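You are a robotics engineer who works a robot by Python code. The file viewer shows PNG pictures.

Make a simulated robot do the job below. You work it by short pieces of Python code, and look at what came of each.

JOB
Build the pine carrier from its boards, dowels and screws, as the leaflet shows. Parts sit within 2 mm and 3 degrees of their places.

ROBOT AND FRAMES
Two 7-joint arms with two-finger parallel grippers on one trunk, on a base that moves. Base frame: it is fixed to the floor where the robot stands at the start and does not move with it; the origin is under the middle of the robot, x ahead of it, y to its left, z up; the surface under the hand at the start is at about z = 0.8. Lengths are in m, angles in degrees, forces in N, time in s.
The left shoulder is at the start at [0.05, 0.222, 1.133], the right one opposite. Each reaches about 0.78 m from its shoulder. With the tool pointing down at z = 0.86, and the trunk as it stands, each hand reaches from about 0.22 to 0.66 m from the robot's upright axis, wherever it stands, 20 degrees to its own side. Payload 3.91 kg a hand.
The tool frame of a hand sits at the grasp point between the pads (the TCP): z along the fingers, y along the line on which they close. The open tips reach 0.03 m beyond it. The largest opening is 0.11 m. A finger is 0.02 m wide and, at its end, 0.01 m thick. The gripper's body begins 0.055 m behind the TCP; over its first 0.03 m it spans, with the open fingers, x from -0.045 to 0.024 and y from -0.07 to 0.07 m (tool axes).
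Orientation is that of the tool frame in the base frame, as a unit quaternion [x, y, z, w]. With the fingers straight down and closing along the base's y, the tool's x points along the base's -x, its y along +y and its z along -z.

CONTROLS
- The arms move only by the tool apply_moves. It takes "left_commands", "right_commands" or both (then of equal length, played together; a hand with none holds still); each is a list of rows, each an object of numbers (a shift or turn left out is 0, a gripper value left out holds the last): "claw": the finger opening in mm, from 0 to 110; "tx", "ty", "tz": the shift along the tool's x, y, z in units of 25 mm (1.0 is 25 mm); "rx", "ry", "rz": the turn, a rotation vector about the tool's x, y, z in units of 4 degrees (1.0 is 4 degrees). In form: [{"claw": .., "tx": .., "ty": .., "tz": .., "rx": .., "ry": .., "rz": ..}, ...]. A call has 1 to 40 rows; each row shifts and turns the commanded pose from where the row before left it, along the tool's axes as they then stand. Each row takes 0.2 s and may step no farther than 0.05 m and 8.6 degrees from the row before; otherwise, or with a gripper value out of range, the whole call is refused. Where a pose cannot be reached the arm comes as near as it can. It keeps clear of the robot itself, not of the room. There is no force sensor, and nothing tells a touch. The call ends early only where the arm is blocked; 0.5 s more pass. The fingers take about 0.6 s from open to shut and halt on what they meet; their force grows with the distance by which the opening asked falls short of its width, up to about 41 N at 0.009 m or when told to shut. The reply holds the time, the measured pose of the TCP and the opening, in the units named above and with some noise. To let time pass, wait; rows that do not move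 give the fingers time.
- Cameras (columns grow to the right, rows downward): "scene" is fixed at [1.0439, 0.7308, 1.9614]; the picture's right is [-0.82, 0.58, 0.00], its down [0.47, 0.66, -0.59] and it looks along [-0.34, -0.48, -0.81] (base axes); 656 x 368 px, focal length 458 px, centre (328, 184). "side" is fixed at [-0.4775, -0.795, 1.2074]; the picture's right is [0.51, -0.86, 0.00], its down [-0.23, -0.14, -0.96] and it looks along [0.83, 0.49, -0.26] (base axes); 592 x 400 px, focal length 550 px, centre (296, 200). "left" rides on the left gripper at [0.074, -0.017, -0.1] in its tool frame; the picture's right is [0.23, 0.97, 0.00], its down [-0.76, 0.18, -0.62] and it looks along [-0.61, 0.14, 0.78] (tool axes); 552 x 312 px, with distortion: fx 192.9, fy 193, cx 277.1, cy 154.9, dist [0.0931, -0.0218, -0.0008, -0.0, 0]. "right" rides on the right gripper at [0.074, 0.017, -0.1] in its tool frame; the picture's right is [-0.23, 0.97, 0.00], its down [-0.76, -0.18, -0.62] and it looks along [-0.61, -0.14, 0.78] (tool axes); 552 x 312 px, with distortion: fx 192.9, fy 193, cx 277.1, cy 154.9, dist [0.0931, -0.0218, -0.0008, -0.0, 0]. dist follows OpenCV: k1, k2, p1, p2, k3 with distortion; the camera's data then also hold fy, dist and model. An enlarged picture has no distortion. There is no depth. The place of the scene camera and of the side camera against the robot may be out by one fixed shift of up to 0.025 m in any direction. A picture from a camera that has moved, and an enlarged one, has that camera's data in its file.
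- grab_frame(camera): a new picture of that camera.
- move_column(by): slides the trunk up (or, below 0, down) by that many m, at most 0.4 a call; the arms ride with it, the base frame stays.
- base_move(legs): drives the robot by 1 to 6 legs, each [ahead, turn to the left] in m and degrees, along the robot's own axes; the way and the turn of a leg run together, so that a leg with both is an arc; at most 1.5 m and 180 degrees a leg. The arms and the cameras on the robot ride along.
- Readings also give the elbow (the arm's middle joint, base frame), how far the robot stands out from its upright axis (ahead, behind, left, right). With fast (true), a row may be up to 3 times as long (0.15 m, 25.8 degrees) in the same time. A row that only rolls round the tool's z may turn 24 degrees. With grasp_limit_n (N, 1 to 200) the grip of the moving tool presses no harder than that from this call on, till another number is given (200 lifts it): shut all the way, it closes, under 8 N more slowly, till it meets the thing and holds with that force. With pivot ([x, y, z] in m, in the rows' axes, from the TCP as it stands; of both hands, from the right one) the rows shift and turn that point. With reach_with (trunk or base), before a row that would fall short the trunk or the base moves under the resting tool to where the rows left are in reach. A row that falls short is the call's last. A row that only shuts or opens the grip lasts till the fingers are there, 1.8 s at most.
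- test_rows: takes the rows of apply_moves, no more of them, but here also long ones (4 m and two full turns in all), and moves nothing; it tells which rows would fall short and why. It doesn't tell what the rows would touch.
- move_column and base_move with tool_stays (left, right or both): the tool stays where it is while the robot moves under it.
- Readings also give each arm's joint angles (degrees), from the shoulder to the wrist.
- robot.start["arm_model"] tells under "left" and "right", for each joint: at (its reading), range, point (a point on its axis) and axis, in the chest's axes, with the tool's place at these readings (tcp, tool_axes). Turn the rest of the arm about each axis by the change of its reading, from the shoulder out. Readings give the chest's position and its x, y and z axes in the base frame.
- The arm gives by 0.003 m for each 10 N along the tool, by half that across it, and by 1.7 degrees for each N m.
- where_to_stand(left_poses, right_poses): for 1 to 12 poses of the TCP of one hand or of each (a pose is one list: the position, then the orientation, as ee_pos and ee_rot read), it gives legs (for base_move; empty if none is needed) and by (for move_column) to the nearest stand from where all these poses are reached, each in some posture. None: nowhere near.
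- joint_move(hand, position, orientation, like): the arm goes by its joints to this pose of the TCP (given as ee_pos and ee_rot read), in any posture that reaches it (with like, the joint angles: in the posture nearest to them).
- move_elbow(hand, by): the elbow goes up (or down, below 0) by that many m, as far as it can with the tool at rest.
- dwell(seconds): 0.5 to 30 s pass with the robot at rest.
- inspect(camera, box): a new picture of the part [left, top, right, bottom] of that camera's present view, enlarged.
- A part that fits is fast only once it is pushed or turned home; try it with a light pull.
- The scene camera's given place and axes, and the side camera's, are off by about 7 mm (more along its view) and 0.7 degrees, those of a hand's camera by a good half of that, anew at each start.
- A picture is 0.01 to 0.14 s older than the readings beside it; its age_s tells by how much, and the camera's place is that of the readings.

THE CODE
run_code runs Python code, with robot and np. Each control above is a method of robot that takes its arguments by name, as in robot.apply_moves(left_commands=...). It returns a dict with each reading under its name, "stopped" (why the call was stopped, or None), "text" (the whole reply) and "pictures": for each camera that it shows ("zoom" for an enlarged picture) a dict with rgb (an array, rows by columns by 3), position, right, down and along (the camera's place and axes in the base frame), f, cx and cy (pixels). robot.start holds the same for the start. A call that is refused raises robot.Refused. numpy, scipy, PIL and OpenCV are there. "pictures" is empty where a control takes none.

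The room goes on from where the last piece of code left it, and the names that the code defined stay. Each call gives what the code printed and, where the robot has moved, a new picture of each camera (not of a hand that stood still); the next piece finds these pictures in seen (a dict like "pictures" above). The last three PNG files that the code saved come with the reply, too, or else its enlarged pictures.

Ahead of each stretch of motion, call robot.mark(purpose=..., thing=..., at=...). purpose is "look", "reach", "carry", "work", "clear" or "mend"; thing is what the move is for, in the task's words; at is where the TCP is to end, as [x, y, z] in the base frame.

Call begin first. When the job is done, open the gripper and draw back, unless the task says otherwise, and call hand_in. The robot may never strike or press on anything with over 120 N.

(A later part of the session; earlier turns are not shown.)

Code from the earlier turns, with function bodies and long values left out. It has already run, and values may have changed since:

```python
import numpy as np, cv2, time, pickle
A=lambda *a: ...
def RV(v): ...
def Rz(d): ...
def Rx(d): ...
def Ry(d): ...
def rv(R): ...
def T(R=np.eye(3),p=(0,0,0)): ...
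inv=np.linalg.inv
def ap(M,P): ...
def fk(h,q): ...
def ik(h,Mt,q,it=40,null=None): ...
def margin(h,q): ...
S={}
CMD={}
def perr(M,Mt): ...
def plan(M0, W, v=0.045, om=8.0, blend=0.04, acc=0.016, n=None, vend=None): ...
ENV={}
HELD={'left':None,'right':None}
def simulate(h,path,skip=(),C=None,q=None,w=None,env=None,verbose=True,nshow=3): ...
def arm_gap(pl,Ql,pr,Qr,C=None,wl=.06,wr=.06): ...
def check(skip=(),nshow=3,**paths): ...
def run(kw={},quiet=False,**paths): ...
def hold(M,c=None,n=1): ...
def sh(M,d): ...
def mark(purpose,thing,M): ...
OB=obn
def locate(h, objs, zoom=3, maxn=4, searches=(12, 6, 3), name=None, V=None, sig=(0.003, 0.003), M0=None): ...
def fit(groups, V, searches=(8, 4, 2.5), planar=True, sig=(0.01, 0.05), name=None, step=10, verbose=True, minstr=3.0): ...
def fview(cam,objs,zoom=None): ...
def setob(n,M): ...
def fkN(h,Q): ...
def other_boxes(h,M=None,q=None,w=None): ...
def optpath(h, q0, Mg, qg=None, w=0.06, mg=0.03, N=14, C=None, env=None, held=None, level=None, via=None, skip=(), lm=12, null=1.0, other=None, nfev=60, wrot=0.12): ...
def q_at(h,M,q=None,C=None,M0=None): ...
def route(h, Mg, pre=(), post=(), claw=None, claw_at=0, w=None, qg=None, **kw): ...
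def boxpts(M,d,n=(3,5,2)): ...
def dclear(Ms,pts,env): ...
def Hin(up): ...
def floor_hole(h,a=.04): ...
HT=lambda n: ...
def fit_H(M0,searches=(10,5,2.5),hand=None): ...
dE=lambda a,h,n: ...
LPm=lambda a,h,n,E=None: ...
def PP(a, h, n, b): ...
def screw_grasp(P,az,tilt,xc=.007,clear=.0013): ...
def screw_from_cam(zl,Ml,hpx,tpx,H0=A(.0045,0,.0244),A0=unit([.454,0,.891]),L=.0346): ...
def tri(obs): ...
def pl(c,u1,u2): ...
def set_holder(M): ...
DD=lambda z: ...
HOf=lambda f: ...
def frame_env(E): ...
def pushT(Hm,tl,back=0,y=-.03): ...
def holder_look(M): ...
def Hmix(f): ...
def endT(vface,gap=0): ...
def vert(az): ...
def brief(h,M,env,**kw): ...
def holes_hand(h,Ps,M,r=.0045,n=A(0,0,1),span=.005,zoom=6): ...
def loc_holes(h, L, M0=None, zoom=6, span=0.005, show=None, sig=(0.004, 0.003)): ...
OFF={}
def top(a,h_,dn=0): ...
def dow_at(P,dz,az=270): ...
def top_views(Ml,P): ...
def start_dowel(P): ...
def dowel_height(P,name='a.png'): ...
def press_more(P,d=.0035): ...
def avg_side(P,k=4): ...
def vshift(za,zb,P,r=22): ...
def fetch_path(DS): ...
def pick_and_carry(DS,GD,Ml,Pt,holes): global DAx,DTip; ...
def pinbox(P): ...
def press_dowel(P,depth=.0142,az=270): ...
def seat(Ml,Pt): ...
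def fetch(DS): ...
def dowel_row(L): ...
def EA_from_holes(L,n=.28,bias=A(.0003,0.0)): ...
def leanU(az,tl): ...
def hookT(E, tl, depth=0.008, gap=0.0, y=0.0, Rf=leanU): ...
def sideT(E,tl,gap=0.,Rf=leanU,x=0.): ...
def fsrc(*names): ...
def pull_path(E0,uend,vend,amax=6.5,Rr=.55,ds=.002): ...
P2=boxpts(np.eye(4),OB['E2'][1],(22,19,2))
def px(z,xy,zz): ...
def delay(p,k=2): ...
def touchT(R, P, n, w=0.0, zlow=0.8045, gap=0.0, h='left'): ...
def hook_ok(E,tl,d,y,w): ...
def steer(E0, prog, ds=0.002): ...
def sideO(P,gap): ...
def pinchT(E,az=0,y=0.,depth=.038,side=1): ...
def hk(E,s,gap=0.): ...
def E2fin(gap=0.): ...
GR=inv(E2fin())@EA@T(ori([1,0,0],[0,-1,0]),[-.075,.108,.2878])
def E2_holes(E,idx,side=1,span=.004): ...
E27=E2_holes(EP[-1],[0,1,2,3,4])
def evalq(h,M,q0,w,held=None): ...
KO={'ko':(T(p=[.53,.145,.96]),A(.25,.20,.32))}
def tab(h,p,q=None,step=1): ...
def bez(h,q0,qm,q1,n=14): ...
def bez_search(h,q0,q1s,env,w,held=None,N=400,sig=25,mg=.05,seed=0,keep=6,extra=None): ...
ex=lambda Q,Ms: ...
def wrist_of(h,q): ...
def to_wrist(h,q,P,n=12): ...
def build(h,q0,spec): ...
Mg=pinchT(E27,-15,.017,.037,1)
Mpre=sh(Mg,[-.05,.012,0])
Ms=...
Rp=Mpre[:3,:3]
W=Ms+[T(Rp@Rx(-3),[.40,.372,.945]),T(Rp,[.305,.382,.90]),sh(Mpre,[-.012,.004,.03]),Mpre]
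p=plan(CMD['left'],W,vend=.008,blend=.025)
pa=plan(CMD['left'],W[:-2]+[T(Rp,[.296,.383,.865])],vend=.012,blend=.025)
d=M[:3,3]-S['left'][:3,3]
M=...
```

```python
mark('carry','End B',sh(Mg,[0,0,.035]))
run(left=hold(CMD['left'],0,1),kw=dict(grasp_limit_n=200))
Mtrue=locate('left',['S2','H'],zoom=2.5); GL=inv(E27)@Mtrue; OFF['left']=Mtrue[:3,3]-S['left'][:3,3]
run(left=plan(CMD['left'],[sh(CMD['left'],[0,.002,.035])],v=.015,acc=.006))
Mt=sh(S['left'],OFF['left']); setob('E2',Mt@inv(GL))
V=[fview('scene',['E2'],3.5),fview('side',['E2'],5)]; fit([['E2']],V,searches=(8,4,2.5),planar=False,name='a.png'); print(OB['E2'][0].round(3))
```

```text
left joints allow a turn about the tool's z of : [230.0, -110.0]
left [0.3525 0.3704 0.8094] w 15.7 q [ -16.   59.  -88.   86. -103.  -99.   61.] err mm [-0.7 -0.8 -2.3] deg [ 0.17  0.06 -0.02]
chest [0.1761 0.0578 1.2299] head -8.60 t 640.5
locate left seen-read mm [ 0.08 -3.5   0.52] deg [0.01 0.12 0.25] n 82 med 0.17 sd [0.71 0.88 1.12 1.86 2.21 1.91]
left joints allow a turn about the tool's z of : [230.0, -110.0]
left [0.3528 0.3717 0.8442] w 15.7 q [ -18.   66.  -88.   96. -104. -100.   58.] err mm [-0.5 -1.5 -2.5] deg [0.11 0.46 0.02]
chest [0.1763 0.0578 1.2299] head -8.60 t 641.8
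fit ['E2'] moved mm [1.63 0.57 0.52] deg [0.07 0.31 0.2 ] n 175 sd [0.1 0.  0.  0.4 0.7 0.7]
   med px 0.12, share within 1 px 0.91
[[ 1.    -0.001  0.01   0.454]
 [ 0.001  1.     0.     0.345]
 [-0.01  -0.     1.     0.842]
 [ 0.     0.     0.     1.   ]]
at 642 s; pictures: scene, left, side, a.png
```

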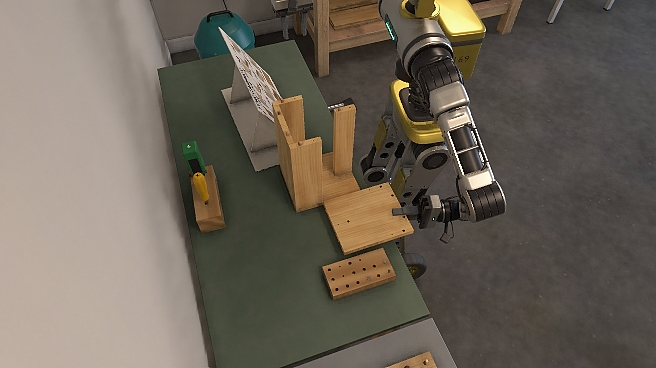

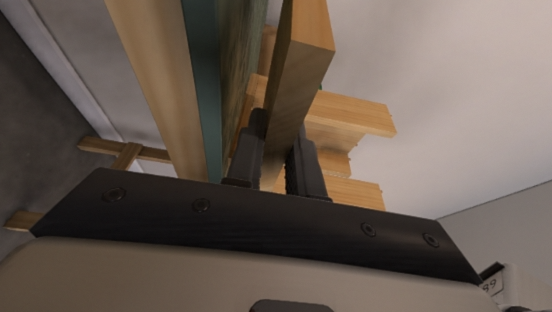

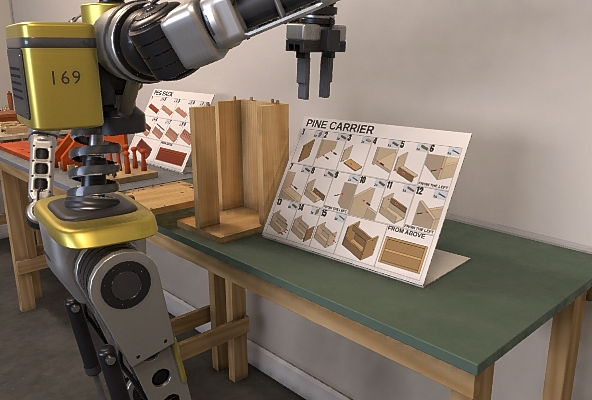

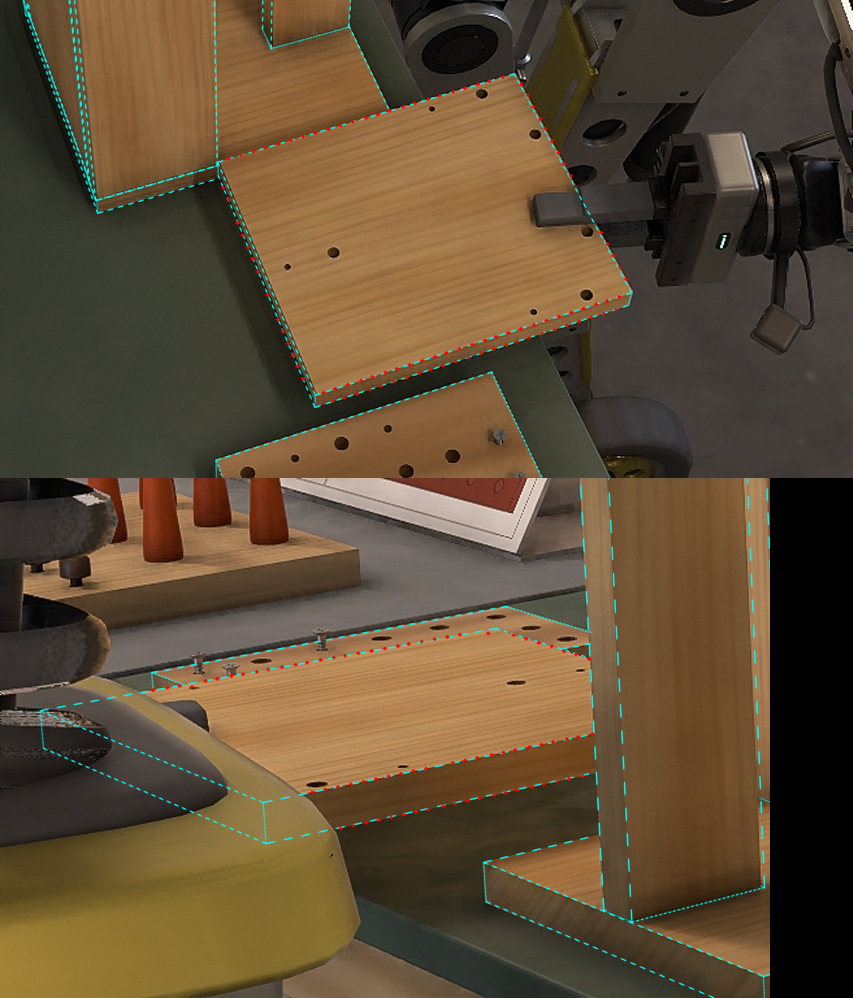

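```python
GL=inv(OB['E2'][0])@S['left']; ENV.pop('E2',None); envh=dict(ENV); envk=dict(ENV); envk.update(KO)
P2e=np.array([q for q in boxpts(np.eye(4),OB['E2'][1],(8,7,1)) if abs(q[0])>.1 or abs(q[1])>.085]); P2e[:,2]=0
P2e=np.vstack([P2e+[0,0,.0078],P2e-[0,0,.0078]]); HELD['left']=ap(inv(GL),P2e)
for u,v,az,pt,z_ in [(.66,.10,-12,70,1.235),(.66,.13,-10,65,1.235),(.66,.13,-5,60,1.235),(.68,.14,-8,50,1.225),(.64,.13,-5,70,1.235)]:
    E=T(Rz(az)@Ry(pt),[u,v,z_]); print(u,v,az,pt,z_,'L',evalq('left',E@GL,[130,40,-100,90,-60,80,120],.016,HELD['left']),'R',evalq('right',E@GR,[96,40,-97,99,11,28,-110],.05))
EPr=T(Rz(-8)@Ry(62),[.66,.13,1.235])
W=route('left',EPr@GL,pre=[sh(CMD['left'],[.005,.02,.04])],qg=[138,40,-103,98,-68,80,125],w=.016,mg=.045,env=envk)
p=plan(CMD['left'],W,v=.04,om=7,acc=.012,vend=.008); check(left=p,nshow=6); Q=tab('left',p)
```

```text
0.66 0.1 -12 70 1.235 L (0.05, array([ 138.,   42., -101.,   94.,  -59.,   84.,  138.])) R (0.05, array([  94.,   38.,  -95.,   98.,    8.,   27., -116.]))
0.66 0.13 -10 65 1.235 L (0.05, array([ 140.,   50., -102.,  102.,  -63.,   82.,  140.])) R (0.05, array([  93.,   33.,  -94.,   95.,    7.,   26., -120.]))
0.66 0.13 -5 60 1.235 L (np.float64(0.04545020366670898), array([ 143.,   51., -103.,  110.,  -68.,   79.,  149.])) R (0.05, array([  92.,   30.,  -93.,   89.,    4.,   35., -123.]))
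0.68 0.14 -8 50 1.225 L (np.float64(0.04792840553665234), array([ 142.,   59., -104.,  119.,  -79.,   71.,  148.])) R (0.05, array([  89.,   28.,  -90.,   86.,    1.,   32., -132.]))
0.64 0.13 -5 70 1.235 L (0.0435, array([ 142.,   47., -102.,  101.,  -59.,   86.,  147.])) R (0.05, array([  94.,   33.,  -95.,   95.,    8.,   32., -116.]))
optpath left costs [0.137] len 0.80 q end [104.  45. -53. 107. -84. 105. 151.]
left 32 rows; ik err 0.0 mm; limit margin (1, 2, 31); q end [ -6. 146.  32. 107. -36.  57. 124.] clear [(15, 'held', 'pins', 0), (18, 'held', 'block', 0), (26, 'held', 'S2', 0), (36, 'body', 'block', 5), (40, 'body', 'pins', 5), (41, 'tip', 'bench', 0)]
arm gap (0.222, 'tip', 'cam', 29)
test_rows: every row is in reach 
[0.355 0.378 0.857] [ 0.97 -0.26  0.  ] [ -18.   68.  -88.   98. -104. -100.   58.] 
[0.362 0.389 0.877] [ 0.97 -0.24  0.  ] [ -18.   72.  -88.  102. -104. -101.   58.] 
[0.385 0.404 0.899] [ 0.98 -0.18  0.  ] [ -18.   77.  -86.  108.  -99. -101.   58.] 
[0.421 0.412 0.912] [ 1.   -0.08 -0.01] [-15.  81. -84. 114. -92. -98.  58.] 
[0.46  0.411 0.918] [ 1.   -0.02 -0.06] [-11.  83. -80. 118. -84. -92.  58.] 
[0.499 0.406 0.922] [ 0.99  0.02 -0.11] [ -7.  85. -76. 122. -75. -85.  57.] 
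[0.538 0.404 0.927] [ 0.99  0.02 -0.16] [ -2.  86. -72. 123. -68. -76.  58.] 
[0.576 0.406 0.934] [ 0.98 -0.02 -0.21] [  2.  89. -69. 122. -63. -65.  62.] 
[0.615 0.408 0.942] [ 0.97 -0.08 -0.25] [  6.  90. -65. 119. -60. -53.  66.] 
[0.646 0.407 0.955] [ 0.94 -0.16 -0.31] [ 10.  92. -61. 116. -57. -40.  71.] 
[0.662 0.403 0.969] [ 0.89 -0.23 -0.38] [ 13.  94. -57. 115. -54. -27.  73.] 
[0.675 0.398 0.984] [ 0.84 -0.3  -0.45] [ 16.  95. -53. 113. -49. -15.  75.] 
[0.689 0.393 1.   ] [ 0.78 -0.37 -0.51] [  5.  96. -37. 110. -39.  -3.  70.] 
[0.698 0.384 1.018] [ 0.7  -0.41 -0.58] [-17. 104. -14. 108. -27.   4.  69.] 
[0.699 0.372 1.036] [ 0.63 -0.4  -0.67] [-22. 115. -10. 109. -22.   7.  76.] 
[0.699 0.36  1.055] [ 0.55 -0.37 -0.75] [-24. 126.  -9. 109. -17.  11.  82.] 
[0.7   0.341 1.081] [ 0.46 -0.36 -0.81] [-24. 135.  -7. 107. -13.  19.  88.] 
[0.7   0.317 1.113] [ 0.45 -0.42 -0.79] [-21. 136.  -5. 107. -11.  23.  89.] 
[0.7   0.3   1.139] [ 0.46 -0.51 -0.73] [-18. 132.  -2. 108. -11.  26.  86.] 
[0.698 0.288 1.158] [ 0.46 -0.59 -0.66] [-16. 127.   1. 108. -11.  28.  83.] 
[0.694 0.277 1.175] [ 0.45 -0.67 -0.59] [-15. 122.   4. 107. -11.  30.  79.] 
[0.689 0.265 1.192] [ 0.42 -0.75 -0.52] [-15. 117.   8. 107. -11.  34.  75.] 
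[0.681 0.247 1.218] [ 0.35 -0.81 -0.47] [-17. 116.  14. 106.  -9.  39.  73.] 
[0.671 0.225 1.249] [ 0.29 -0.83 -0.47] [-17. 120.  18. 104.  -6.  43.  74.] 
[0.66  0.203 1.279] [ 0.26 -0.79 -0.55] [-14. 127.  19. 104.  -5.  46.  80.] 
[0.649 0.186 1.3  ] [ 0.28 -0.72 -0.64] [-10. 136.  19. 104.  -6.  47.  87.] 
[0.641 0.176 1.313] [ 0.31 -0.63 -0.71] [ -6. 143.  18. 104.  -7.  48.  93.] 
[0.633 0.169 1.32 ] [ 0.34 -0.53 -0.77] [ -6. 143.  24. 105. -19.  50. 107.] 
[0.627 0.166 1.323] [ 0.37 -0.45 -0.81] [ -7. 143.  29. 105. -28.  53. 116.] 
[0.622 0.164 1.324] [ 0.39 -0.38 -0.83] [ -5. 146.  29. 106. -30.  54. 118.] 
[0.619 0.164 1.325] [ 0.41 -0.34 -0.85] [ -6. 146.  31. 106. -34.  56. 122.] 
[0.617 0.163 1.325] [ 0.41 -0.32 -0.85] [ -6. 146.  32. 107. -36.  57. 124.]
at 642 s; pictures: scene, side
```

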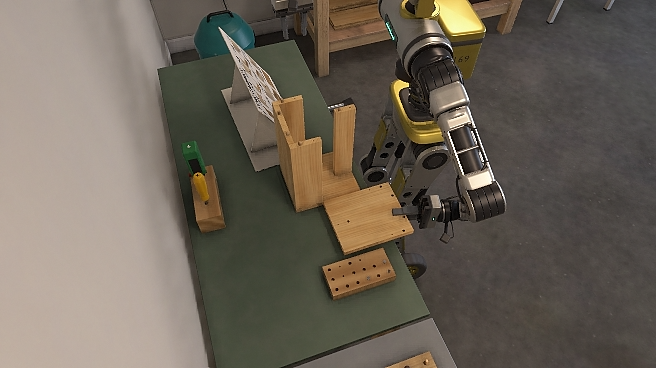

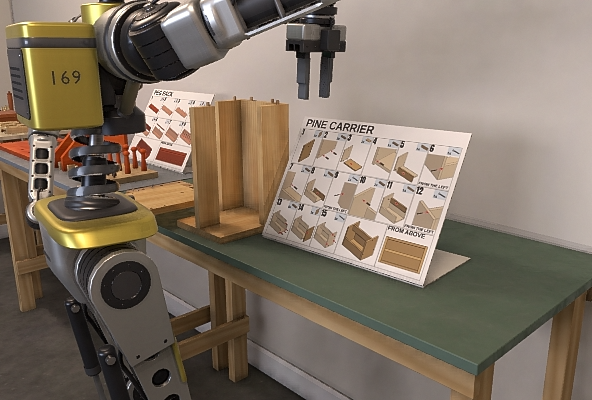

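```python
def elbow_to(h,q,dz):
    Mc=fk(h,q)[0]; z0=ap(S['C'],fk(h,q)[1][3])[2]
    for i in range(200):
        R,t,P,Ax=fkN(h,q[None]); J=np.concatenate([np.cross(Ax,t[:,None]-P),Ax*.25],2)[0]; nv=np.linalg.svd(J)[0][:,6]
        g=(ap(S['C'],fk(h,q+nv*1e-3)[1][3])[2]-ap(S['C'],fk(h,q)[1][3])[2]); qn=ik(h,Mc,q+nv*np.sign(g*dz)*.02,10)[0]
        if margin(h,qn).min()<8: break
        q=qn
        if (ap(S['C'],fk(h,q)[1][3])[2]-z0)/dz>=1: break
    return q
print(ap(S['C'],fk('left',S['leftq'])[1][3]))
for dz in (-.04,-.08,-.12): q=elbow_to('left',S['leftq'],dz); print(dz,np.degrees(q).round(),ap(S['C'],fk('left',q)[1][3]).round(3))
pre=[sh(CMD['left'],[.005,.02,.04])]
for nm,E,qg in (('A',T(Rz(-8)@Ry(62),[.66,.13,1.235]),[120,45,-75,103,-75,95,140]),('B',T(Rz(-40)@Ry(0),[.70,.16,1.22]),[20,65,-15,122,-70,20,65]),('C',T(Rz(-25)@Ry(30),[.72,.14,1.21]),[70,58,-45,115,-85,60,115])):
    for dz in (0,-.06):
        q0=elbow_to('left',S['leftq'],dz) if dz else S['leftq']; q1=q_at('left',pre[0],q0)
        W=pre+optpath('left',q1,E@GL,qg,w=.016,mg=.04,env=envk,null=2.0)
        p=plan(CMD['left'],W,v=.04,om=7,acc=.012,vend=.008); print(nm,dz,end=' '); Q,_=simulate('left',p,q=q0); print('      max q2',np.degrees(max(q[1] for q in Q)).round())
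```

```text
[0.2561 0.536  1.0947]
-0.04 [  -1.   64. -110.   95.  -98. -107.   57.] [0.289 0.529 1.084]
-0.08 [  -1.   64. -110.   95.  -98. -107.   57.] [0.289 0.529 1.084]
-0.12 [  -1.   64. -110.   95.  -98. -107.   57.] [0.289 0.529 1.084]
optpath left costs [0.107] len 0.80 q end [113.  49. -66. 107. -79.  98. 150.]
A 0 left 30 rows; ik err 0.0 mm; limit margin (14, 6, 1); q end [115.  49. -69. 107. -78.  96. 150.] clear [(15, 'held', 'pins', 0), (18, 'held', 'block', 0), (26, 'held', 'S2', 0)]
      max q2 92.0
optpath left costs [0.1] len 0.79 q end [108.  47. -59. 107. -82. 102. 151.]
A -0.06 left 27 rows; ik err 0.0 mm; limit margin (4, 6, 26); q end [ 99.  42. -45. 107. -88. 111. 151.] clear [(15, 'held', 'pins', 0), (18, 'held', 'block', 0), (26, 'held', 'S2', 0)]
      max q2 93.0
optpath left costs [0.059] len 0.67 q end [-11.  69.  22. 126. -57.  27.  48.]
B 0 left 24 rows; ik err 0.0 mm; limit margin (12, 6, 2); q end [ -6.  64.  20. 126. -64.  32.  54.] clear [(15, 'held', 'pins', 0), (18, 'held', 'block', 0), (26, 'held', 'S2', 0)]
      max q2 81.0
optpath left costs [0.076] len 0.74 q end [-13.  70.  23. 126. -54.  25.  46.]
B -0.06 left 27 rows; ik err 0.0 mm; limit margin (8, 6, 0); q end [-29.  79.  33. 126. -32.  19.  27.] clear [(15, 'held', 'pins', 0), (18, 'held', 'block', 0), (26, 'held', 'S2', 0)]
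      max q2 83.0
optpath left costs [0.423] len 0.80 q end [ 154.   74. -133.  126.  -87.   38.  122.]
C 0 left 55 rows; ik err 260.2 mm; limit margin (1, 4, 34); q end [   1.  142.    1.  129. -112.   -5.  162.] clear [(-7, 'held', 'F', 19), (-5, 'held', 'S2', 37), (-4, 'held', 'H', 27)]
      max q2 142.0
optpath left costs [5.848] len 0.99 q end [ 128.   77. -104.  126.  -91.   46.  122.]
C -0.06 left 66 rows; ik err 6.3 mm; limit margin (0, 7, 29); q end [   1.  147.   -2.  128. -117.  -11.  170.] clear [(-9, 'held', 'bench', 23), (-8, 'held', 'H', 27), (2, 'held', 'E1', 25)]
      max q2 147.0
at 642 s; pictures: none, as the robot has not moved
```

```python
EPr=T(Rz(-10)@Ry(62),[.66,.125,1.235])
W=route('left',EPr@GL,pre=pre,qg=[120,47,-75,105,-75,92,145],w=.016,mg=.045,env=envk,null=2.5)
pL=plan(CMD['left'],W,v=.04,om=7,acc=.012,vend=.008); check(left=pL,nshow=7); QL,_=simulate('left',pL,verbose=False)
for (m,c),q in zip(pL,QL):
    E=m@inv(GL); print(m[:3,3].round(3),'n',E[:3,2].round(2),np.degrees(q).round(),dclear([E],P2,envk)[0])
```

```text
optpath left costs [0.112] len 0.81 q end [105.  45. -55. 106. -83. 104. 149.]
left 30 rows; ik err 108.8 mm; limit margin (2, 7, 16); q end [-12. 141.  42. 106. -44.  61. 128.] clear [(15, 'held', 'pins', 0), (18, 'held', 'block', 0), (26, 'held', 'S2', 0), (41, 'held', 'holder', 14), (41, 'body', 'block', 5), (41, 'tip', 'bench', 0), (42, 'held', 'E1', 0)]
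arm gap (0.22, 'tip', 'cam', 29)
test_rows: left hand would fall short: row 18, 19, 20, 21, 22, 23, 24, 25, 27 (row 18: joint 2, 7 at its end (1 is at the shoulder); short by 0.011 m and 3.0 degrees; another posture of the arm reaches the last pose; with reach_with the robot looks for a place from which the rows are in reach) 
[0.355 0.378 0.857] n [0. 0. 1.] [ -18.   68.  -88.   98. -104. -100.   58.] (15, 'pins')
[0.361 0.388 0.876] n [0.   0.01 1.  ] [ -18.   72.  -88.  102. -104. -101.   58.] (21, 'pins')
[0.383 0.4   0.899] n [0.   0.04 1.  ] [ -18.   77.  -86.  108.  -99. -101.   60.] (40, 'ko')
[0.412 0.409 0.913] n [-0.    0.09  1.  ] [ -16.   79.  -84.  114.  -92. -101.   61.] (48, 'ko')
[0.449 0.412 0.924] n [-0.    0.14  0.99] [-13.  82. -81. 118. -85. -98.  62.] (54, 'ko')
[0.487 0.409 0.929] n [0.01 0.18 0.98] [ -8.  83. -77. 120. -79. -92.  63.] (51, 'ko')
[0.525 0.405 0.933] n [0.03 0.22 0.98] [ -4.  83. -74. 121. -74. -85.  63.] (48, 'ko')
[0.563 0.402 0.939] n [0.08 0.24 0.97] [  0.  85. -70. 121. -68. -75.  63.] (45, 'ko')
[0.601 0.401 0.946] n [0.15 0.25 0.96] [  5.  87. -67. 120. -63. -64.  63.] (43, 'ko')
[0.638 0.4   0.954] n [0.23 0.25 0.94] [  9.  88. -63. 118. -57. -51.  62.] (41, 'ko')
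[0.662 0.398 0.965] n [0.32 0.25 0.91] [ 13.  90. -60. 116. -54. -38.  64.] (43, 'ko')
[0.673 0.396 0.975] n [0.41 0.23 0.88] [ 15.  92. -57. 114. -55. -26.  68.] (42, 'ko')
[0.683 0.394 0.986] n [0.5  0.21 0.84] [ 18.  93. -55. 111. -61. -14.  76.] (42, 'ko')
[0.693 0.393 0.996] n [0.57 0.18 0.8 ] [  25.   93.  -57.  107. -131.   -3.  148.] (42, 'ko')
[0.703 0.391 1.007] n [0.65 0.14 0.75] [ -29.  105.   -9.  103. -138.  -14.  166.] (41, 'holder')
[0.711 0.389 1.015] n [0.71 0.1  0.7 ] [ -38.  121.  -11.   97. -127.  -30.  168.] (43, 'holder')
[0.717 0.386 1.022] n [0.77 0.05 0.63] [ -46.  138.  -19.   91. -115.  -49.  170.] (44, 'ko')
[0.728 0.373 1.039] n [0.82 0.02 0.57] [ -46.  138.  -18.   91. -116.  -51.  170.] (44, 'ko')
[0.737 0.349 1.068] n [0.85 0.01 0.53] [ -42.  138.  -16.   95. -116.  -48.  170.] (43, 'ko')
[0.735 0.324 1.097] n [ 0.86 -0.01  0.5 ] [ -37.  138.  -14.  101. -116.  -43.  170.] (48, 'ko')
[0.729 0.3   1.127] n [ 0.87 -0.04  0.48] [ -31.  138.  -12.  107. -115.  -37.  170.] (53, 'yellow')
[0.721 0.277 1.157] n [ 0.88 -0.07  0.47] [ -26.  138.   -9.  113. -113.  -29.  170.] (58, 'ko')
[0.709 0.255 1.186] n [ 0.89 -0.09  0.45] [ -20.  138.   -5.  119. -110.  -20.  170.] (57, 'ko')
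[0.696 0.234 1.216] n [ 0.89 -0.11  0.44] [ -15.  138.    2.  124. -104.   -8.  170.] (53, 'sheet')
[0.68  0.214 1.244] n [ 0.89 -0.12  0.44] [-29. 123.  40. 101. -41.  54. 107.] (49, 'ko')
[0.662 0.195 1.273] n [ 0.88 -0.13  0.45] [-23. 128.  40. 104. -43.  55. 115.] (47, 'ko')
[0.646 0.18  1.294] n [ 0.88 -0.14  0.46] [-18. 133.  40. 105. -44.  57. 121.] (45, 'ko')
[0.633 0.17  1.31 ] n [ 0.87 -0.14  0.47] [-15. 137.  41. 106. -44.  59. 125.] (43, 'ko')
[0.623 0.163 1.32 ] n [ 0.87 -0.15  0.47] [-13. 139.  41. 106. -44.  60. 127.] (40, 'ko')
[0.618 0.16  1.325] n [ 0.87 -0.15  0.47] [-12. 141.  42. 106. -44.  61. 128.] (38, 'ko')
at 642 s; pictures: scene, side
```

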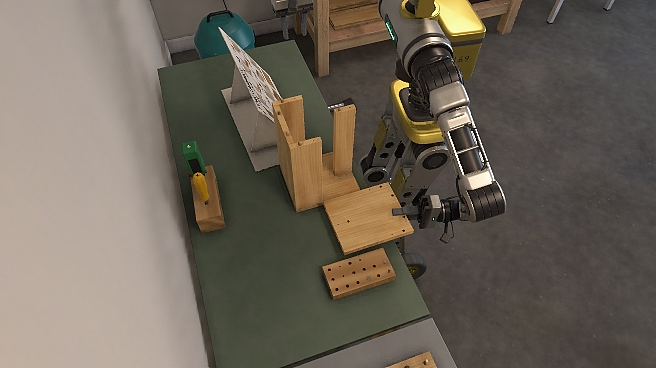

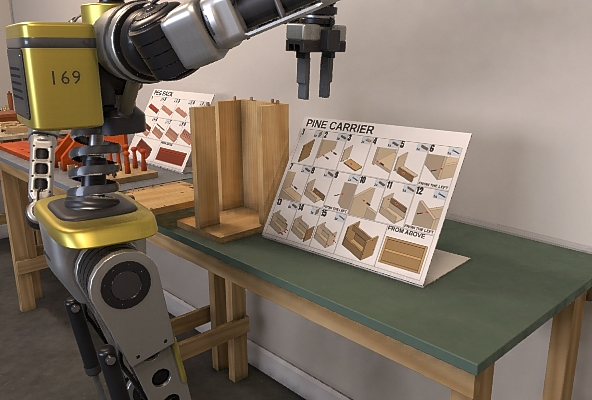

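```python
res=[]
for u in (.56,.60,.64):
  for v in (.28,.32,.36):
    for az in (-15,-5):
      for pt in (-35,-50,-65):
       for z_ in (1.20,1.235):
        E=T(Rz(az)@Ry(pt),[u,v,z_])
        sl,ql=evalq('left',E@GL,[0,60,-70,120,-100,-70,60],.016,HELD['left'])
        if sl<.03: continue
        sr,qr=evalq('right',E@GR,[95,20,-100,85,10,28,90],.05)
        if sr<.03 or qr[5]<15: continue
        res.append((round(float(min(sl,sr)),3),u,v,az,pt,z_,ql,qr))
res.sort(key=lambda a:-a[0]+.05*np.hypot(a[1]-.532,a[2]-.146))
for r_ in res[:20]: print(r_)
```

```text
(0.048, 0.64, 0.32, -5, -50, 1.235, array([   5.,   90.,  -55.,  120., -105.,  -91.,   56.]), array([ 97.,   1., -98.,  77.,  25.,  19., 112.]))
(0.041, 0.64, 0.28, -5, -50, 1.235, array([   7.,   84.,  -54.,  124., -107.,  -85.,   49.]), array([ 98.,   8., -98.,  83.,  25.,  21., 112.]))
(0.032, 0.64, 0.28, -5, -65, 1.235, array([  14.,   70.,  -53.,  107., -119.,  -89.,   53.]), array([ 96.,   8., -96.,  83.,  19.,  20., 101.]))
(0.033, 0.64, 0.32, -5, -65, 1.235, array([  12.,   75.,  -52.,  104., -117.,  -94.,   59.]), array([ 96.,   1., -96.,  78.,  19.,  18., 102.]))
(0.033, 0.64, 0.36, -5, -50, 1.2, array([   3.,   88.,  -57.,  110., -108.,  -97.,   63.]), array([ 91.,  -6., -98.,  70.,  24.,  19., 109.]))
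(0.033, 0.64, 0.36, -5, -50, 1.235, array([   3.,   95.,  -55.,  115., -104.,  -97.,   63.]), array([ 97.,  -6., -98.,  70.,  26.,  19., 113.]))
(0.033, 0.64, 0.36, -5, -65, 1.235, array([  10.,   78.,  -52.,  100., -115.,  -99.,   65.]), array([ 95.,  -6., -96.,  70.,  20.,  18., 102.]))
(0.03, 0.64, 0.36, -5, -35, 1.235, array([  1., 112., -61., 129., -94., -96.,  67.]), array([  98.,   -7., -100.,   70.,   32.,   20.,  123.]))
at 642 s; pictures: none, as the robot has not moved
```

```python
EPr=T(Rz(-3)@Ry(-57),[.635,.29,1.235])
En=CMD['left']@inv(GL)
WE=[sh(En,[.01,.018,.045]),T(Rz(-1)@Ry(-25),[.55,.368,1.02]),T(Rz(-2)@Ry(-48),[.62,.355,1.16]),EPr]
pL=plan(CMD['left'],[E@GL for E in WE],v=.035,om=7,acc=.012,vend=.008,blend=.03); check(left=pL,nshow=7); QL,_=simulate('left',pL,verbose=False)
for (m,c),q in zip(pL,QL):
    E=m@inv(GL); print(m[:3,3].round(3),'n',E[:3,2].round(2),np.degrees(q).round(),dclear([E],P2,envk)[0])
MR=EPr@GR; MRpre=MR@T(p=[0,0,-.075])
oth=other_boxes('right',pL[-1][0],QL[-1],.016); envR=dict(envk); envR['E2']=(EPr,OB['E2'][1])
WR=route('right',MRpre,qg=[98,15,-98,95,25,25,105],w=.05,mg=.04,env=envR,other=oth,null=2)
pR=plan(CMD['right'],WR,v=.04,om=8,acc=.012,vend=.008); QR=tab('right',pR); simulate('right',pR,env=envR,nshow=5)
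print(arm_gap(pL,QL,pR,QR))
```

```text
left 15 rows; ik err 0.0 mm; limit margin (10, 6, 6); q end [  14.   79.  -60.  117. -111.  -90.   48.] clear [(16, 'held', 'S2', 11), (16, 'held', 'pins', 0), (18, 'held', 'block', 0), (37, 'held', 't3', 11), (41, 'tip', 'bench', 0), (41, 'held', 'E1', 0), (53, 'body', 'pins', 5)]
arm gap (0.378, 'tip', 'cam', 14)
test_rows: every row is in reach 
[0.356 0.377 0.857] n [0. 0. 1.] [ -18.   68.  -88.   98. -104. -100.   58.] (15, 'ko')
[0.361 0.385 0.878] n [-0.  0.  1.] [ -18.   72.  -88.  102. -105. -101.   58.] (23, 'ko')
[0.379 0.392 0.905] n [-0.07  0.    1.  ] [ -17.   77.  -87.  106. -106. -102.   57.] (29, 'ko')
[0.403 0.393 0.928] n [-0.18  0.    0.98] [ -15.   78.  -85.  107. -107. -104.   57.] (30, 'ko')
[0.428 0.395 0.95 ] n [-0.29  0.    0.96] [ -12.   80.  -82.  108. -108. -105.   56.] (31, 'ko')
[0.453 0.396 0.973] n [-0.4   0.01  0.92] [  -9.   81.  -80.  108. -109. -105.   56.] (31, 'ko')
[0.476 0.394 0.998] n [-0.49  0.01  0.87] [  -7.   83.  -77.  109. -109. -105.   56.] (29, 'ko')
[0.498 0.391 1.023] n [-0.57  0.01  0.82] [  -3.   84.  -74.  110. -110. -104.   56.] (26, 'ko')
[0.52  0.389 1.048] n [-0.64  0.02  0.77] [  -0.   85.  -71.  111. -110. -103.   56.] (24, 'ko')
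[0.541 0.385 1.073] n [-0.71  0.02  0.7 ] [   3.   85.  -68.  110. -110. -102.   56.] (21, 'ko')
[0.558 0.371 1.098] n [-0.76  0.03  0.65] [   7.   84.  -65.  112. -110.  -99.   55.] (8, 'ko')
[0.567 0.351 1.119] n [-0.79  0.04  0.61] [  10.   83.  -63.  114. -110.  -95.   52.] (-9, 'ko')
[0.574 0.335 1.135] n [-0.82  0.04  0.58] [  12.   81.  -61.  116. -111.  -93.   50.] (7, 'ko')
[0.578 0.325 1.145] n [-0.83  0.04  0.56] [  13.   80.  -60.  117. -111.  -91.   49.] (17, 'ko')
[0.581 0.32  1.15 ] n [-0.84  0.04  0.54] [  14.   79.  -60.  117. -111.  -90.   48.] (23, 'ko')
optpath right costs [0.04] len 0.34 q end [ 106.   17. -110.   90.   41.   31.   94.]
[ 0.501 -0.157  1.162] [-0.03  0.06 -1.  ] [ 120.   49. -100.  118.  -64.   90.  -29.] 
[ 0.502 -0.15   1.163] [-0.07  0.06 -1.  ] [ 120.   47. -101.  116.  -61.   91.  -26.] 
[ 0.504 -0.141  1.164] [-0.14  0.08 -0.99] [ 120.   44. -101.  112.  -58.   91.  -21.] 
[ 0.506 -0.13   1.166] [-0.22  0.1  -0.97] [ 119.   41. -102.  108.  -53.   92.  -16.] 
[ 0.509 -0.119  1.169] [-0.29  0.13 -0.95] [ 118.   38. -103.  104.  -49.   93.  -12.] 
[ 0.511 -0.108  1.171] [-0.36  0.16 -0.92] [ 117.   36. -104.  100.  -45.   94.   -7.] 
[ 0.514 -0.097  1.174] [-0.42  0.2  -0.88] [ 117.   33. -104.   97.  -41.   95.   -2.] 
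[ 0.517 -0.086  1.176] [-0.48  0.25 -0.84] [ 116.   31. -105.   93.  -36.   95.    3.] 
[ 0.52  -0.075  1.179] [-0.53  0.3  -0.79] [ 115.   30. -106.   90.  -32.   95.    8.] 
[ 0.523 -0.064  1.182] [-0.57  0.35 -0.74] [ 114.   28. -106.   88.  -28.   95.   13.] 
[ 0.527 -0.053  1.185] [-0.6   0.41 -0.69] [ 113.   27. -107.   85.  -24.   94.   18.] 
[ 0.531 -0.042  1.188] [-0.62  0.46 -0.63] [ 112.   26. -108.   83.  -19.   93.   23.] 
[ 0.535 -0.031  1.191] [-0.64  0.52 -0.57] [ 111.   25. -108.   81.  -15.   92.   28.] 
[ 0.539 -0.02   1.194] [-0.64  0.58 -0.51] [ 110.   24. -109.   80.  -11.   91.   33.] 
[ 0.544 -0.009  1.197] [-0.63  0.63 -0.45] [ 109.   23. -109.   79.   -7.   88.   38.] 
[0.549 0.003 1.2  ] [-0.62  0.68 -0.39] [ 108.   23. -110.   79.   -4.   86.   43.] 
[0.555 0.014 1.204] [-0.6   0.73 -0.33] [ 107.   23. -110.   79.    0.   83.   48.] 
[0.56  0.025 1.207] [-0.56  0.78 -0.27] [ 107.   22. -111.   79.    4.   80.   53.] 
[0.566 0.036 1.21 ] [-0.52  0.82 -0.22] [ 106.   22. -111.   79.    8.   76.   58.] 
[0.573 0.047 1.214] [-0.48  0.86 -0.17] [ 106.   22. -111.   80.   11.   72.   63.] 
[0.579 0.059 1.217] [-0.42  0.9  -0.12] [ 106.   22. -112.   81.   15.   68.   67.] 
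[0.586 0.07  1.221] [-0.37  0.93 -0.08] [ 106.   21. -112.   82.   18.   64.   72.] 
[0.593 0.081 1.224] [-0.3   0.95 -0.05] [ 106.   21. -112.   84.   22.   59.   76.] 
[0.6   0.092 1.228] [-0.23  0.97 -0.03] [ 106.   21. -112.   85.   25.   54.   80.] 
[0.607 0.104 1.231] [-0.16  0.99 -0.01] [ 106.   20. -112.   87.   29.   48.   84.] 
[0.614 0.115 1.235] [-0.09  1.   -0.  ] [ 106.   19. -112.   88.   33.   43.   88.] 
[0.62  0.125 1.236] [-0.04  1.   -0.  ] [ 106.   19. -111.   89.   36.   38.   91.] 
[0.624 0.132 1.237] [0.01 1.   0.  ] [ 106.   18. -111.   89.   39.   35.   92.] 
[0.627 0.138 1.237] [0.04 1.   0.  ] [ 106.   17. -110.   90.   40.   32.   94.] 
[0.629 0.14  1.238] [ 0.05  1.   -0.  ] [ 106.   17. -110.   90.   41.   31.   94.] 
right 30 rows; ik err 0.0 mm; limit margin (20, 6, 6); q end [ 106.   17. -110.   90.   41.   31.   94.] clear [(33, 'tip', 'E2', 29), (39, 'cam', 'ko', 27), (57, 'tip', 'ko', 16), (66, 'cam', 'S1', 27), (67, 'cam', 't0', 27)]
(0.146, 'tip', 'tip', 29)
at 642 s; pictures: scene, side
```

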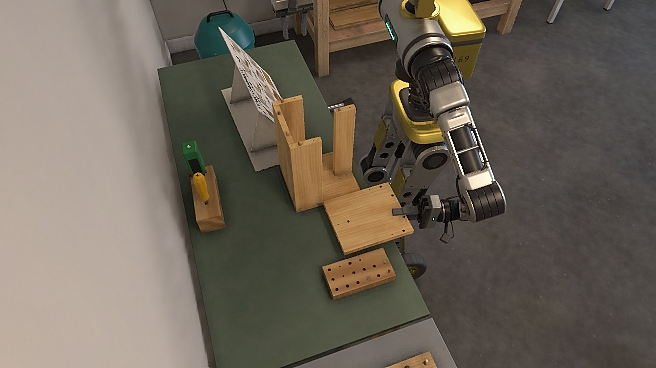

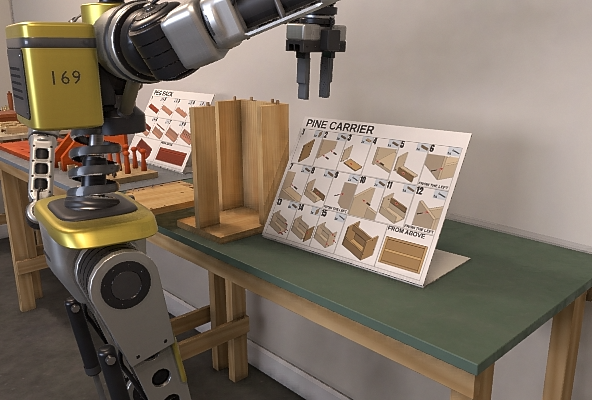

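```python
EPr=T(Rz(-3)@Ry(-57),[.635,.30,1.24])
WE=[sh(En,[.01,.02,.045]),T(Rz(-1)@Ry(-25),[.55,.375,1.03]),T(Rz(-2)@Ry(-50),[.625,.372,1.215]),EPr]
pL=plan(CMD['left'],[E@GL for E in WE],v=.032,om=7,acc=.011,vend=.008,blend=.025); QL,_=simulate('left',pL,nshow=5)
MR=EPr@GR; MRpre=MR@T(p=[0,0,-.07])
oth=other_boxes('right',pL[-1][0],QL[-1],.016); envR=dict(envk); envR['E2']=(EPr,OB['E2'][1])
WR=route('right',MRpre,qg=[98,15,-98,95,25,25,105],w=.05,mg=.04,env=envR,other=oth,null=2)
pR=plan(CMD['right'],WR,v=.04,om=8.3,acc=.014,vend=.008); pR=[(m,44 if i==0 else None) for i,(m,c) in enumerate(pR)]
check(left=pL,right=pR,nshow=4)
mark('carry','End B',pL[-1][0]); run(left=pL,right=pR)
setob('E2',S['left']@inv(GL))
V=[fview('scene',['E2'],3.5),fview('side',['E2'],4)]; fit([['E2']],V,searches=(12,5,2.5),planar=False,name='a.png'); print(OB['E2'][0].round(3))
```

```text
left 17 rows; ik err 0.0 mm; limit margin (9, 6, 7); q end [  12.   81.  -58.  117. -110.  -90.   50.] clear [(16, 'held', 'pins', 0), (17, 'held', 'block', 0), (25, 'held', 'S2', 0), (40, 'tip', 'bench', 0), (40, 'held', 'E1', 0)]
optpath right costs [0.042] len 0.36 q end [ 101.   16. -103.   88.   29.   27.  103.]
left 17 rows; ik err 0.0 mm; limit margin (9, 6, 7); q end [  12.   81.  -58.  117. -110.  -90.   50.] clear [(16, 'held', 'pins', 0), (17, 'held', 'block', 0), (25, 'held', 'S2', 0), (40, 'tip', 'bench', 0)]
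right 30 rows; ik err 0.0 mm; limit margin (26, 4, 0); q end [ 101.   16. -103.   88.   29.   27.  103.] clear [(66, 'cam', 'S1', 27), (66, 'cam', 't0', 26), (69, 'tip', 'S1', 14), (87, 'body', 't1', 29)]
arm gap (0.142, 'tip', 'tip', 29)
test_rows: every row is in reach 
left joints allow a turn about the tool's z of : [220.0, -120.0]
right joints allow a turn about the tool's z of : [90.0, -340.0]
left [0.5822 0.3311 1.151 ] w 15.7 q [  11.   80.  -56.  116. -111.  -90.   50.] err mm [ 1.6  1.2 -4.3] deg [-0.01  0.18  0.17]
right [0.6325 0.1538 1.2409] w 44.7 q [ 101.   16. -102.   88.   28.   27.  103.] err mm [ 3.5 -1.4 -1.6] deg [ 0.15 -0.19 -0.01]
chest [0.1758 0.0578 1.232 ] head -8.60 t 648.3
fit ['E2'] moved mm [-1.5   2.95  1.61] deg [-0.2  -0.2  -0.01] n 110 sd [0.2 0.8 0.9 1.  0.6 0.7]
   med px 0.17, share within 1 px 0.99
[[ 0.544  0.05  -0.838  0.635]
 [-0.024  0.999  0.044  0.304]
 [ 0.839 -0.004  0.544  1.237]
 [ 0.     0.     0.     1.   ]]
at 648 s; pictures: scene, right, left, side, a.png
```

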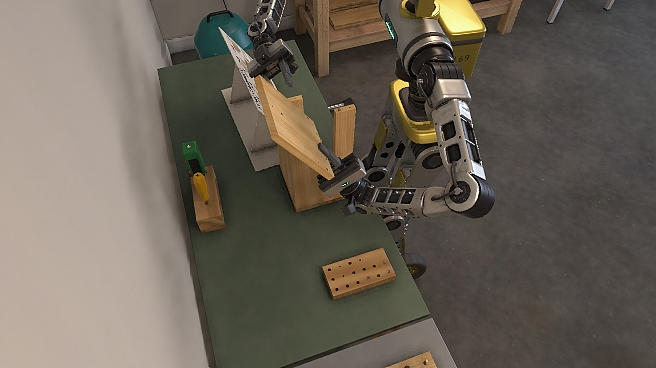

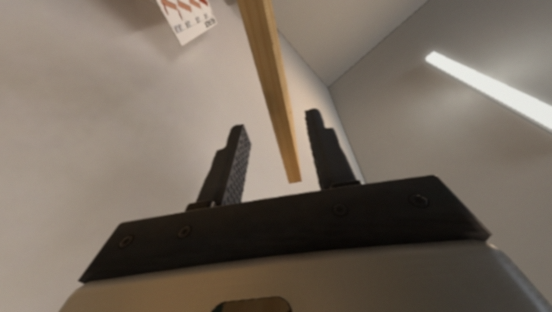

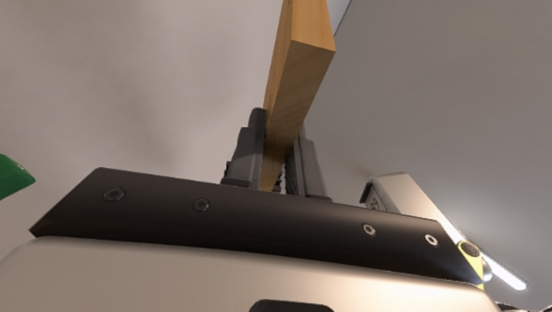

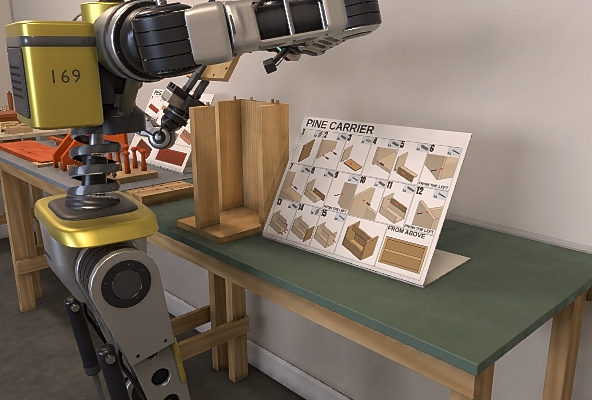

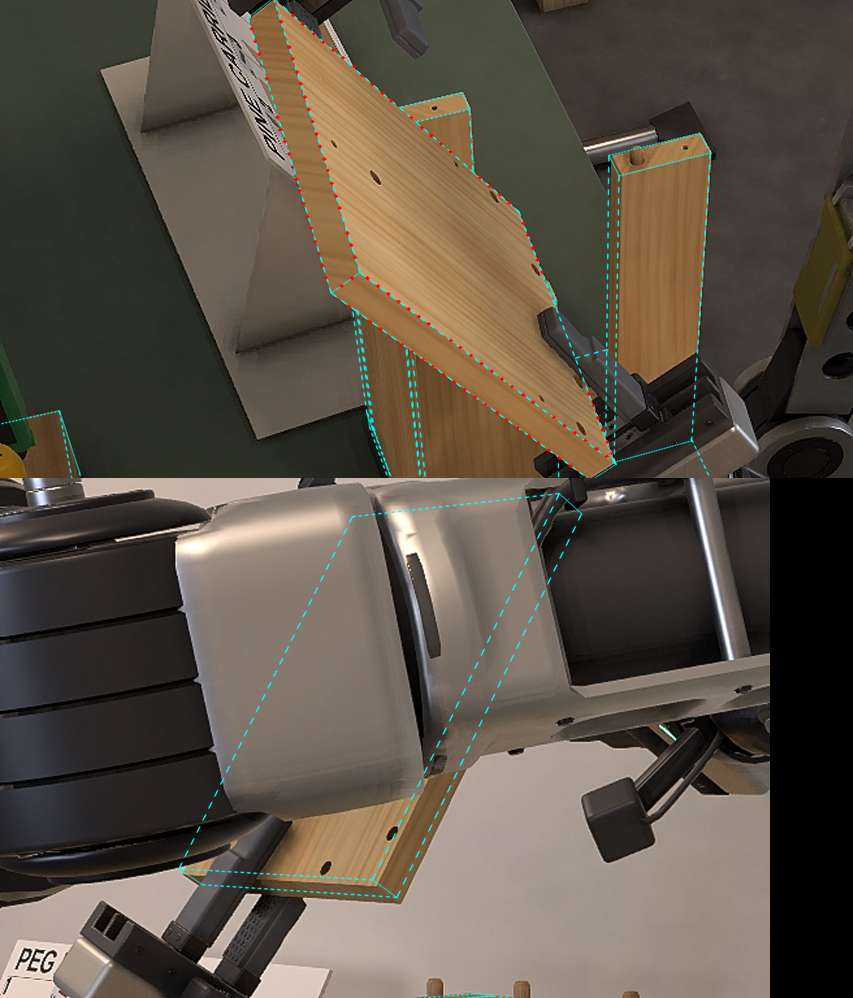

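```python
setob('E2',S['left']@inv(GL)); Eb=OB['E2'][0].copy()
M=locate('right',['E2'],zoom=2.5,name='a.png',sig=(.004,.01)); print('board->hand',(inv(Eb)@M).round(4))
Mgoal=Eb@GR; D=inv(M)@Mgoal; print(D[:3,3].round(4),np.degrees(rv(D[:3,:3])).round(2))
```

```text
locate right seen-read mm [ 2.32 -0.29  1.47] deg [ 0.41  0.09 -0.39] n 160 med 0.08 sd [1.47 0.35 2.2  5.29 1.   3.64]
board->hand [[-0.9999 -0.0044  0.014   0.0086]
 [ 0.014   0.0029  0.9999 -0.1478]
 [-0.0045  1.     -0.0028 -0.0007]
 [ 0.      0.      0.      1.    ]]
[0.0066 0.0009 0.0727] [-0.16  0.8   0.25]
at 648 s; pictures: a.png
```

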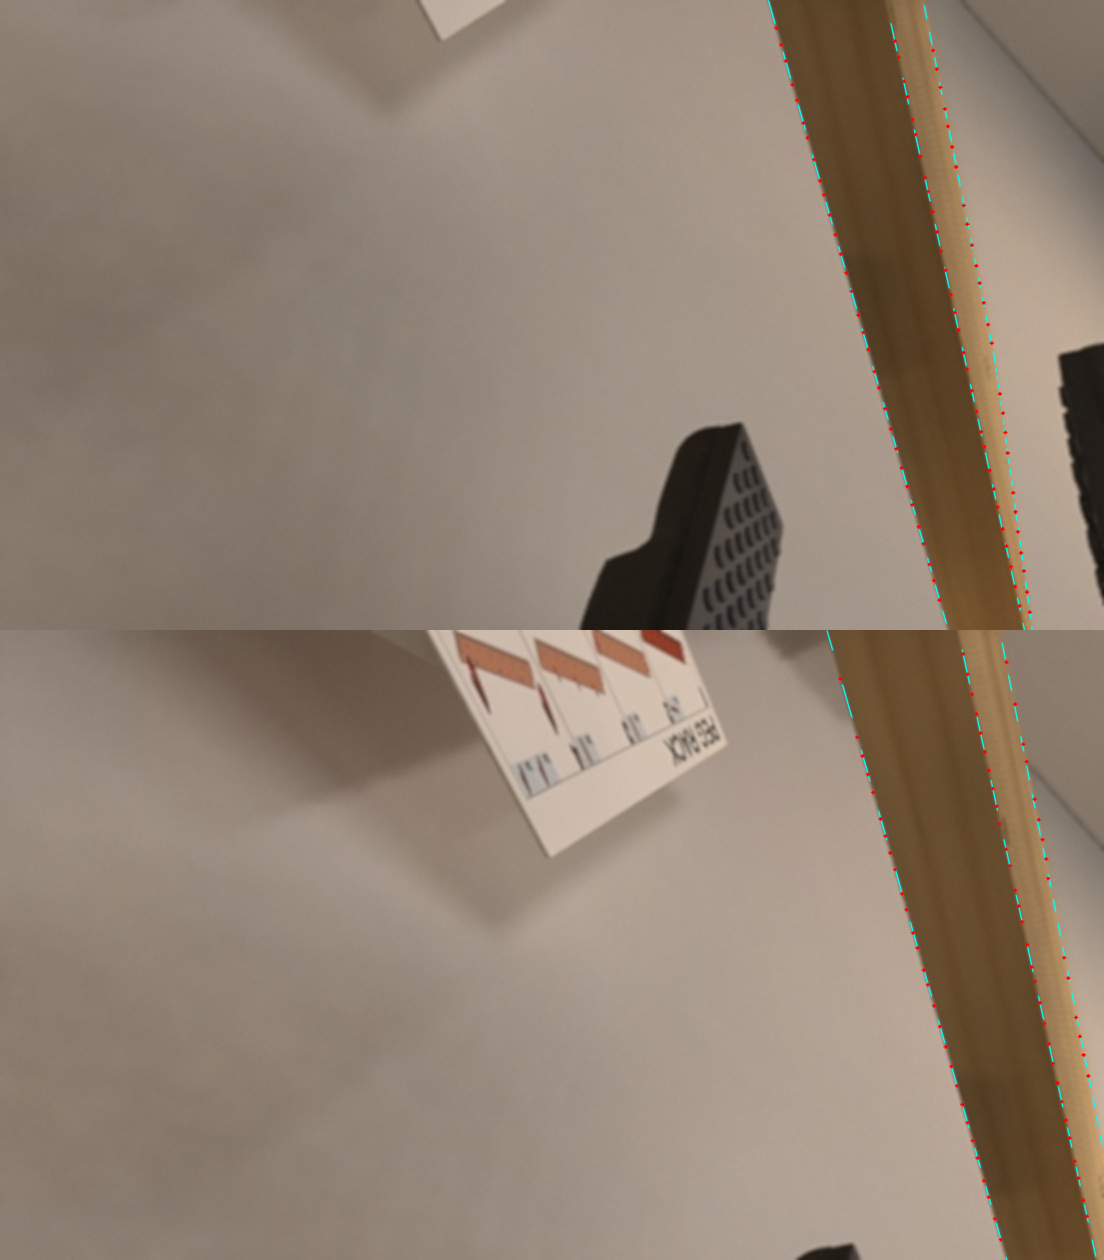

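```python
Mt=CMD['right']@T(RV(np.radians([-.1,.6,.2])),[.003,.0009,.0727])
mark('reach','End B',Mt); run(right=plan(CMD['right'],[Mt],v=.022,acc=.009,vend=.005))
M=locate('right',['E2'],zoom=2.5,sig=(.004,.01)); G=inv(Eb)@M; print(G.round(4))
if abs(G[2,3])<.0025:
    run(right=hold(CMD['right'],0,1),kw=dict(grasp_limit_n=200))
    print(S['rightw'])
```

```text
right joints allow a turn about the tool's z of : [90.0, -340.0]
right [0.6326 0.2272 1.2384] w 44.7 q [  99.    4. -100.   79.   29.   23.  104.] err mm [ 2.2 -0.7 -2.1] deg [ 0.2   0.02 -0.33]
chest [0.1759 0.0578 1.232 ] head -8.60 t 649.9
locate right seen-read mm [ 3.37 -1.12  2.1 ] deg [ 0.42 -0.   -0.19] n 79 med 0.03 sd [1.61 0.24 2.4  4.37 1.6  3.49]
[[-1.      0.0012  0.0053  0.0057]
 [ 0.0053  0.0022  1.     -0.0753]
 [ 0.0012  1.     -0.0022  0.0004]
 [ 0.      0.      0.      1.    ]]
right joints allow a turn about the tool's z of : [90.0, -340.0]
right [0.633  0.2271 1.2383] w 15.7 q [  99.    4. -100.   79.   29.   23.  104.] err mm [ 2.5 -0.7 -2.2] deg [ 0.2   0.02 -0.33]
chest [0.1758 0.0578 1.232 ] head -8.60 t 650.5
0.0157
at 651 s; pictures: scene, right, side, 1878_zoom.png
```

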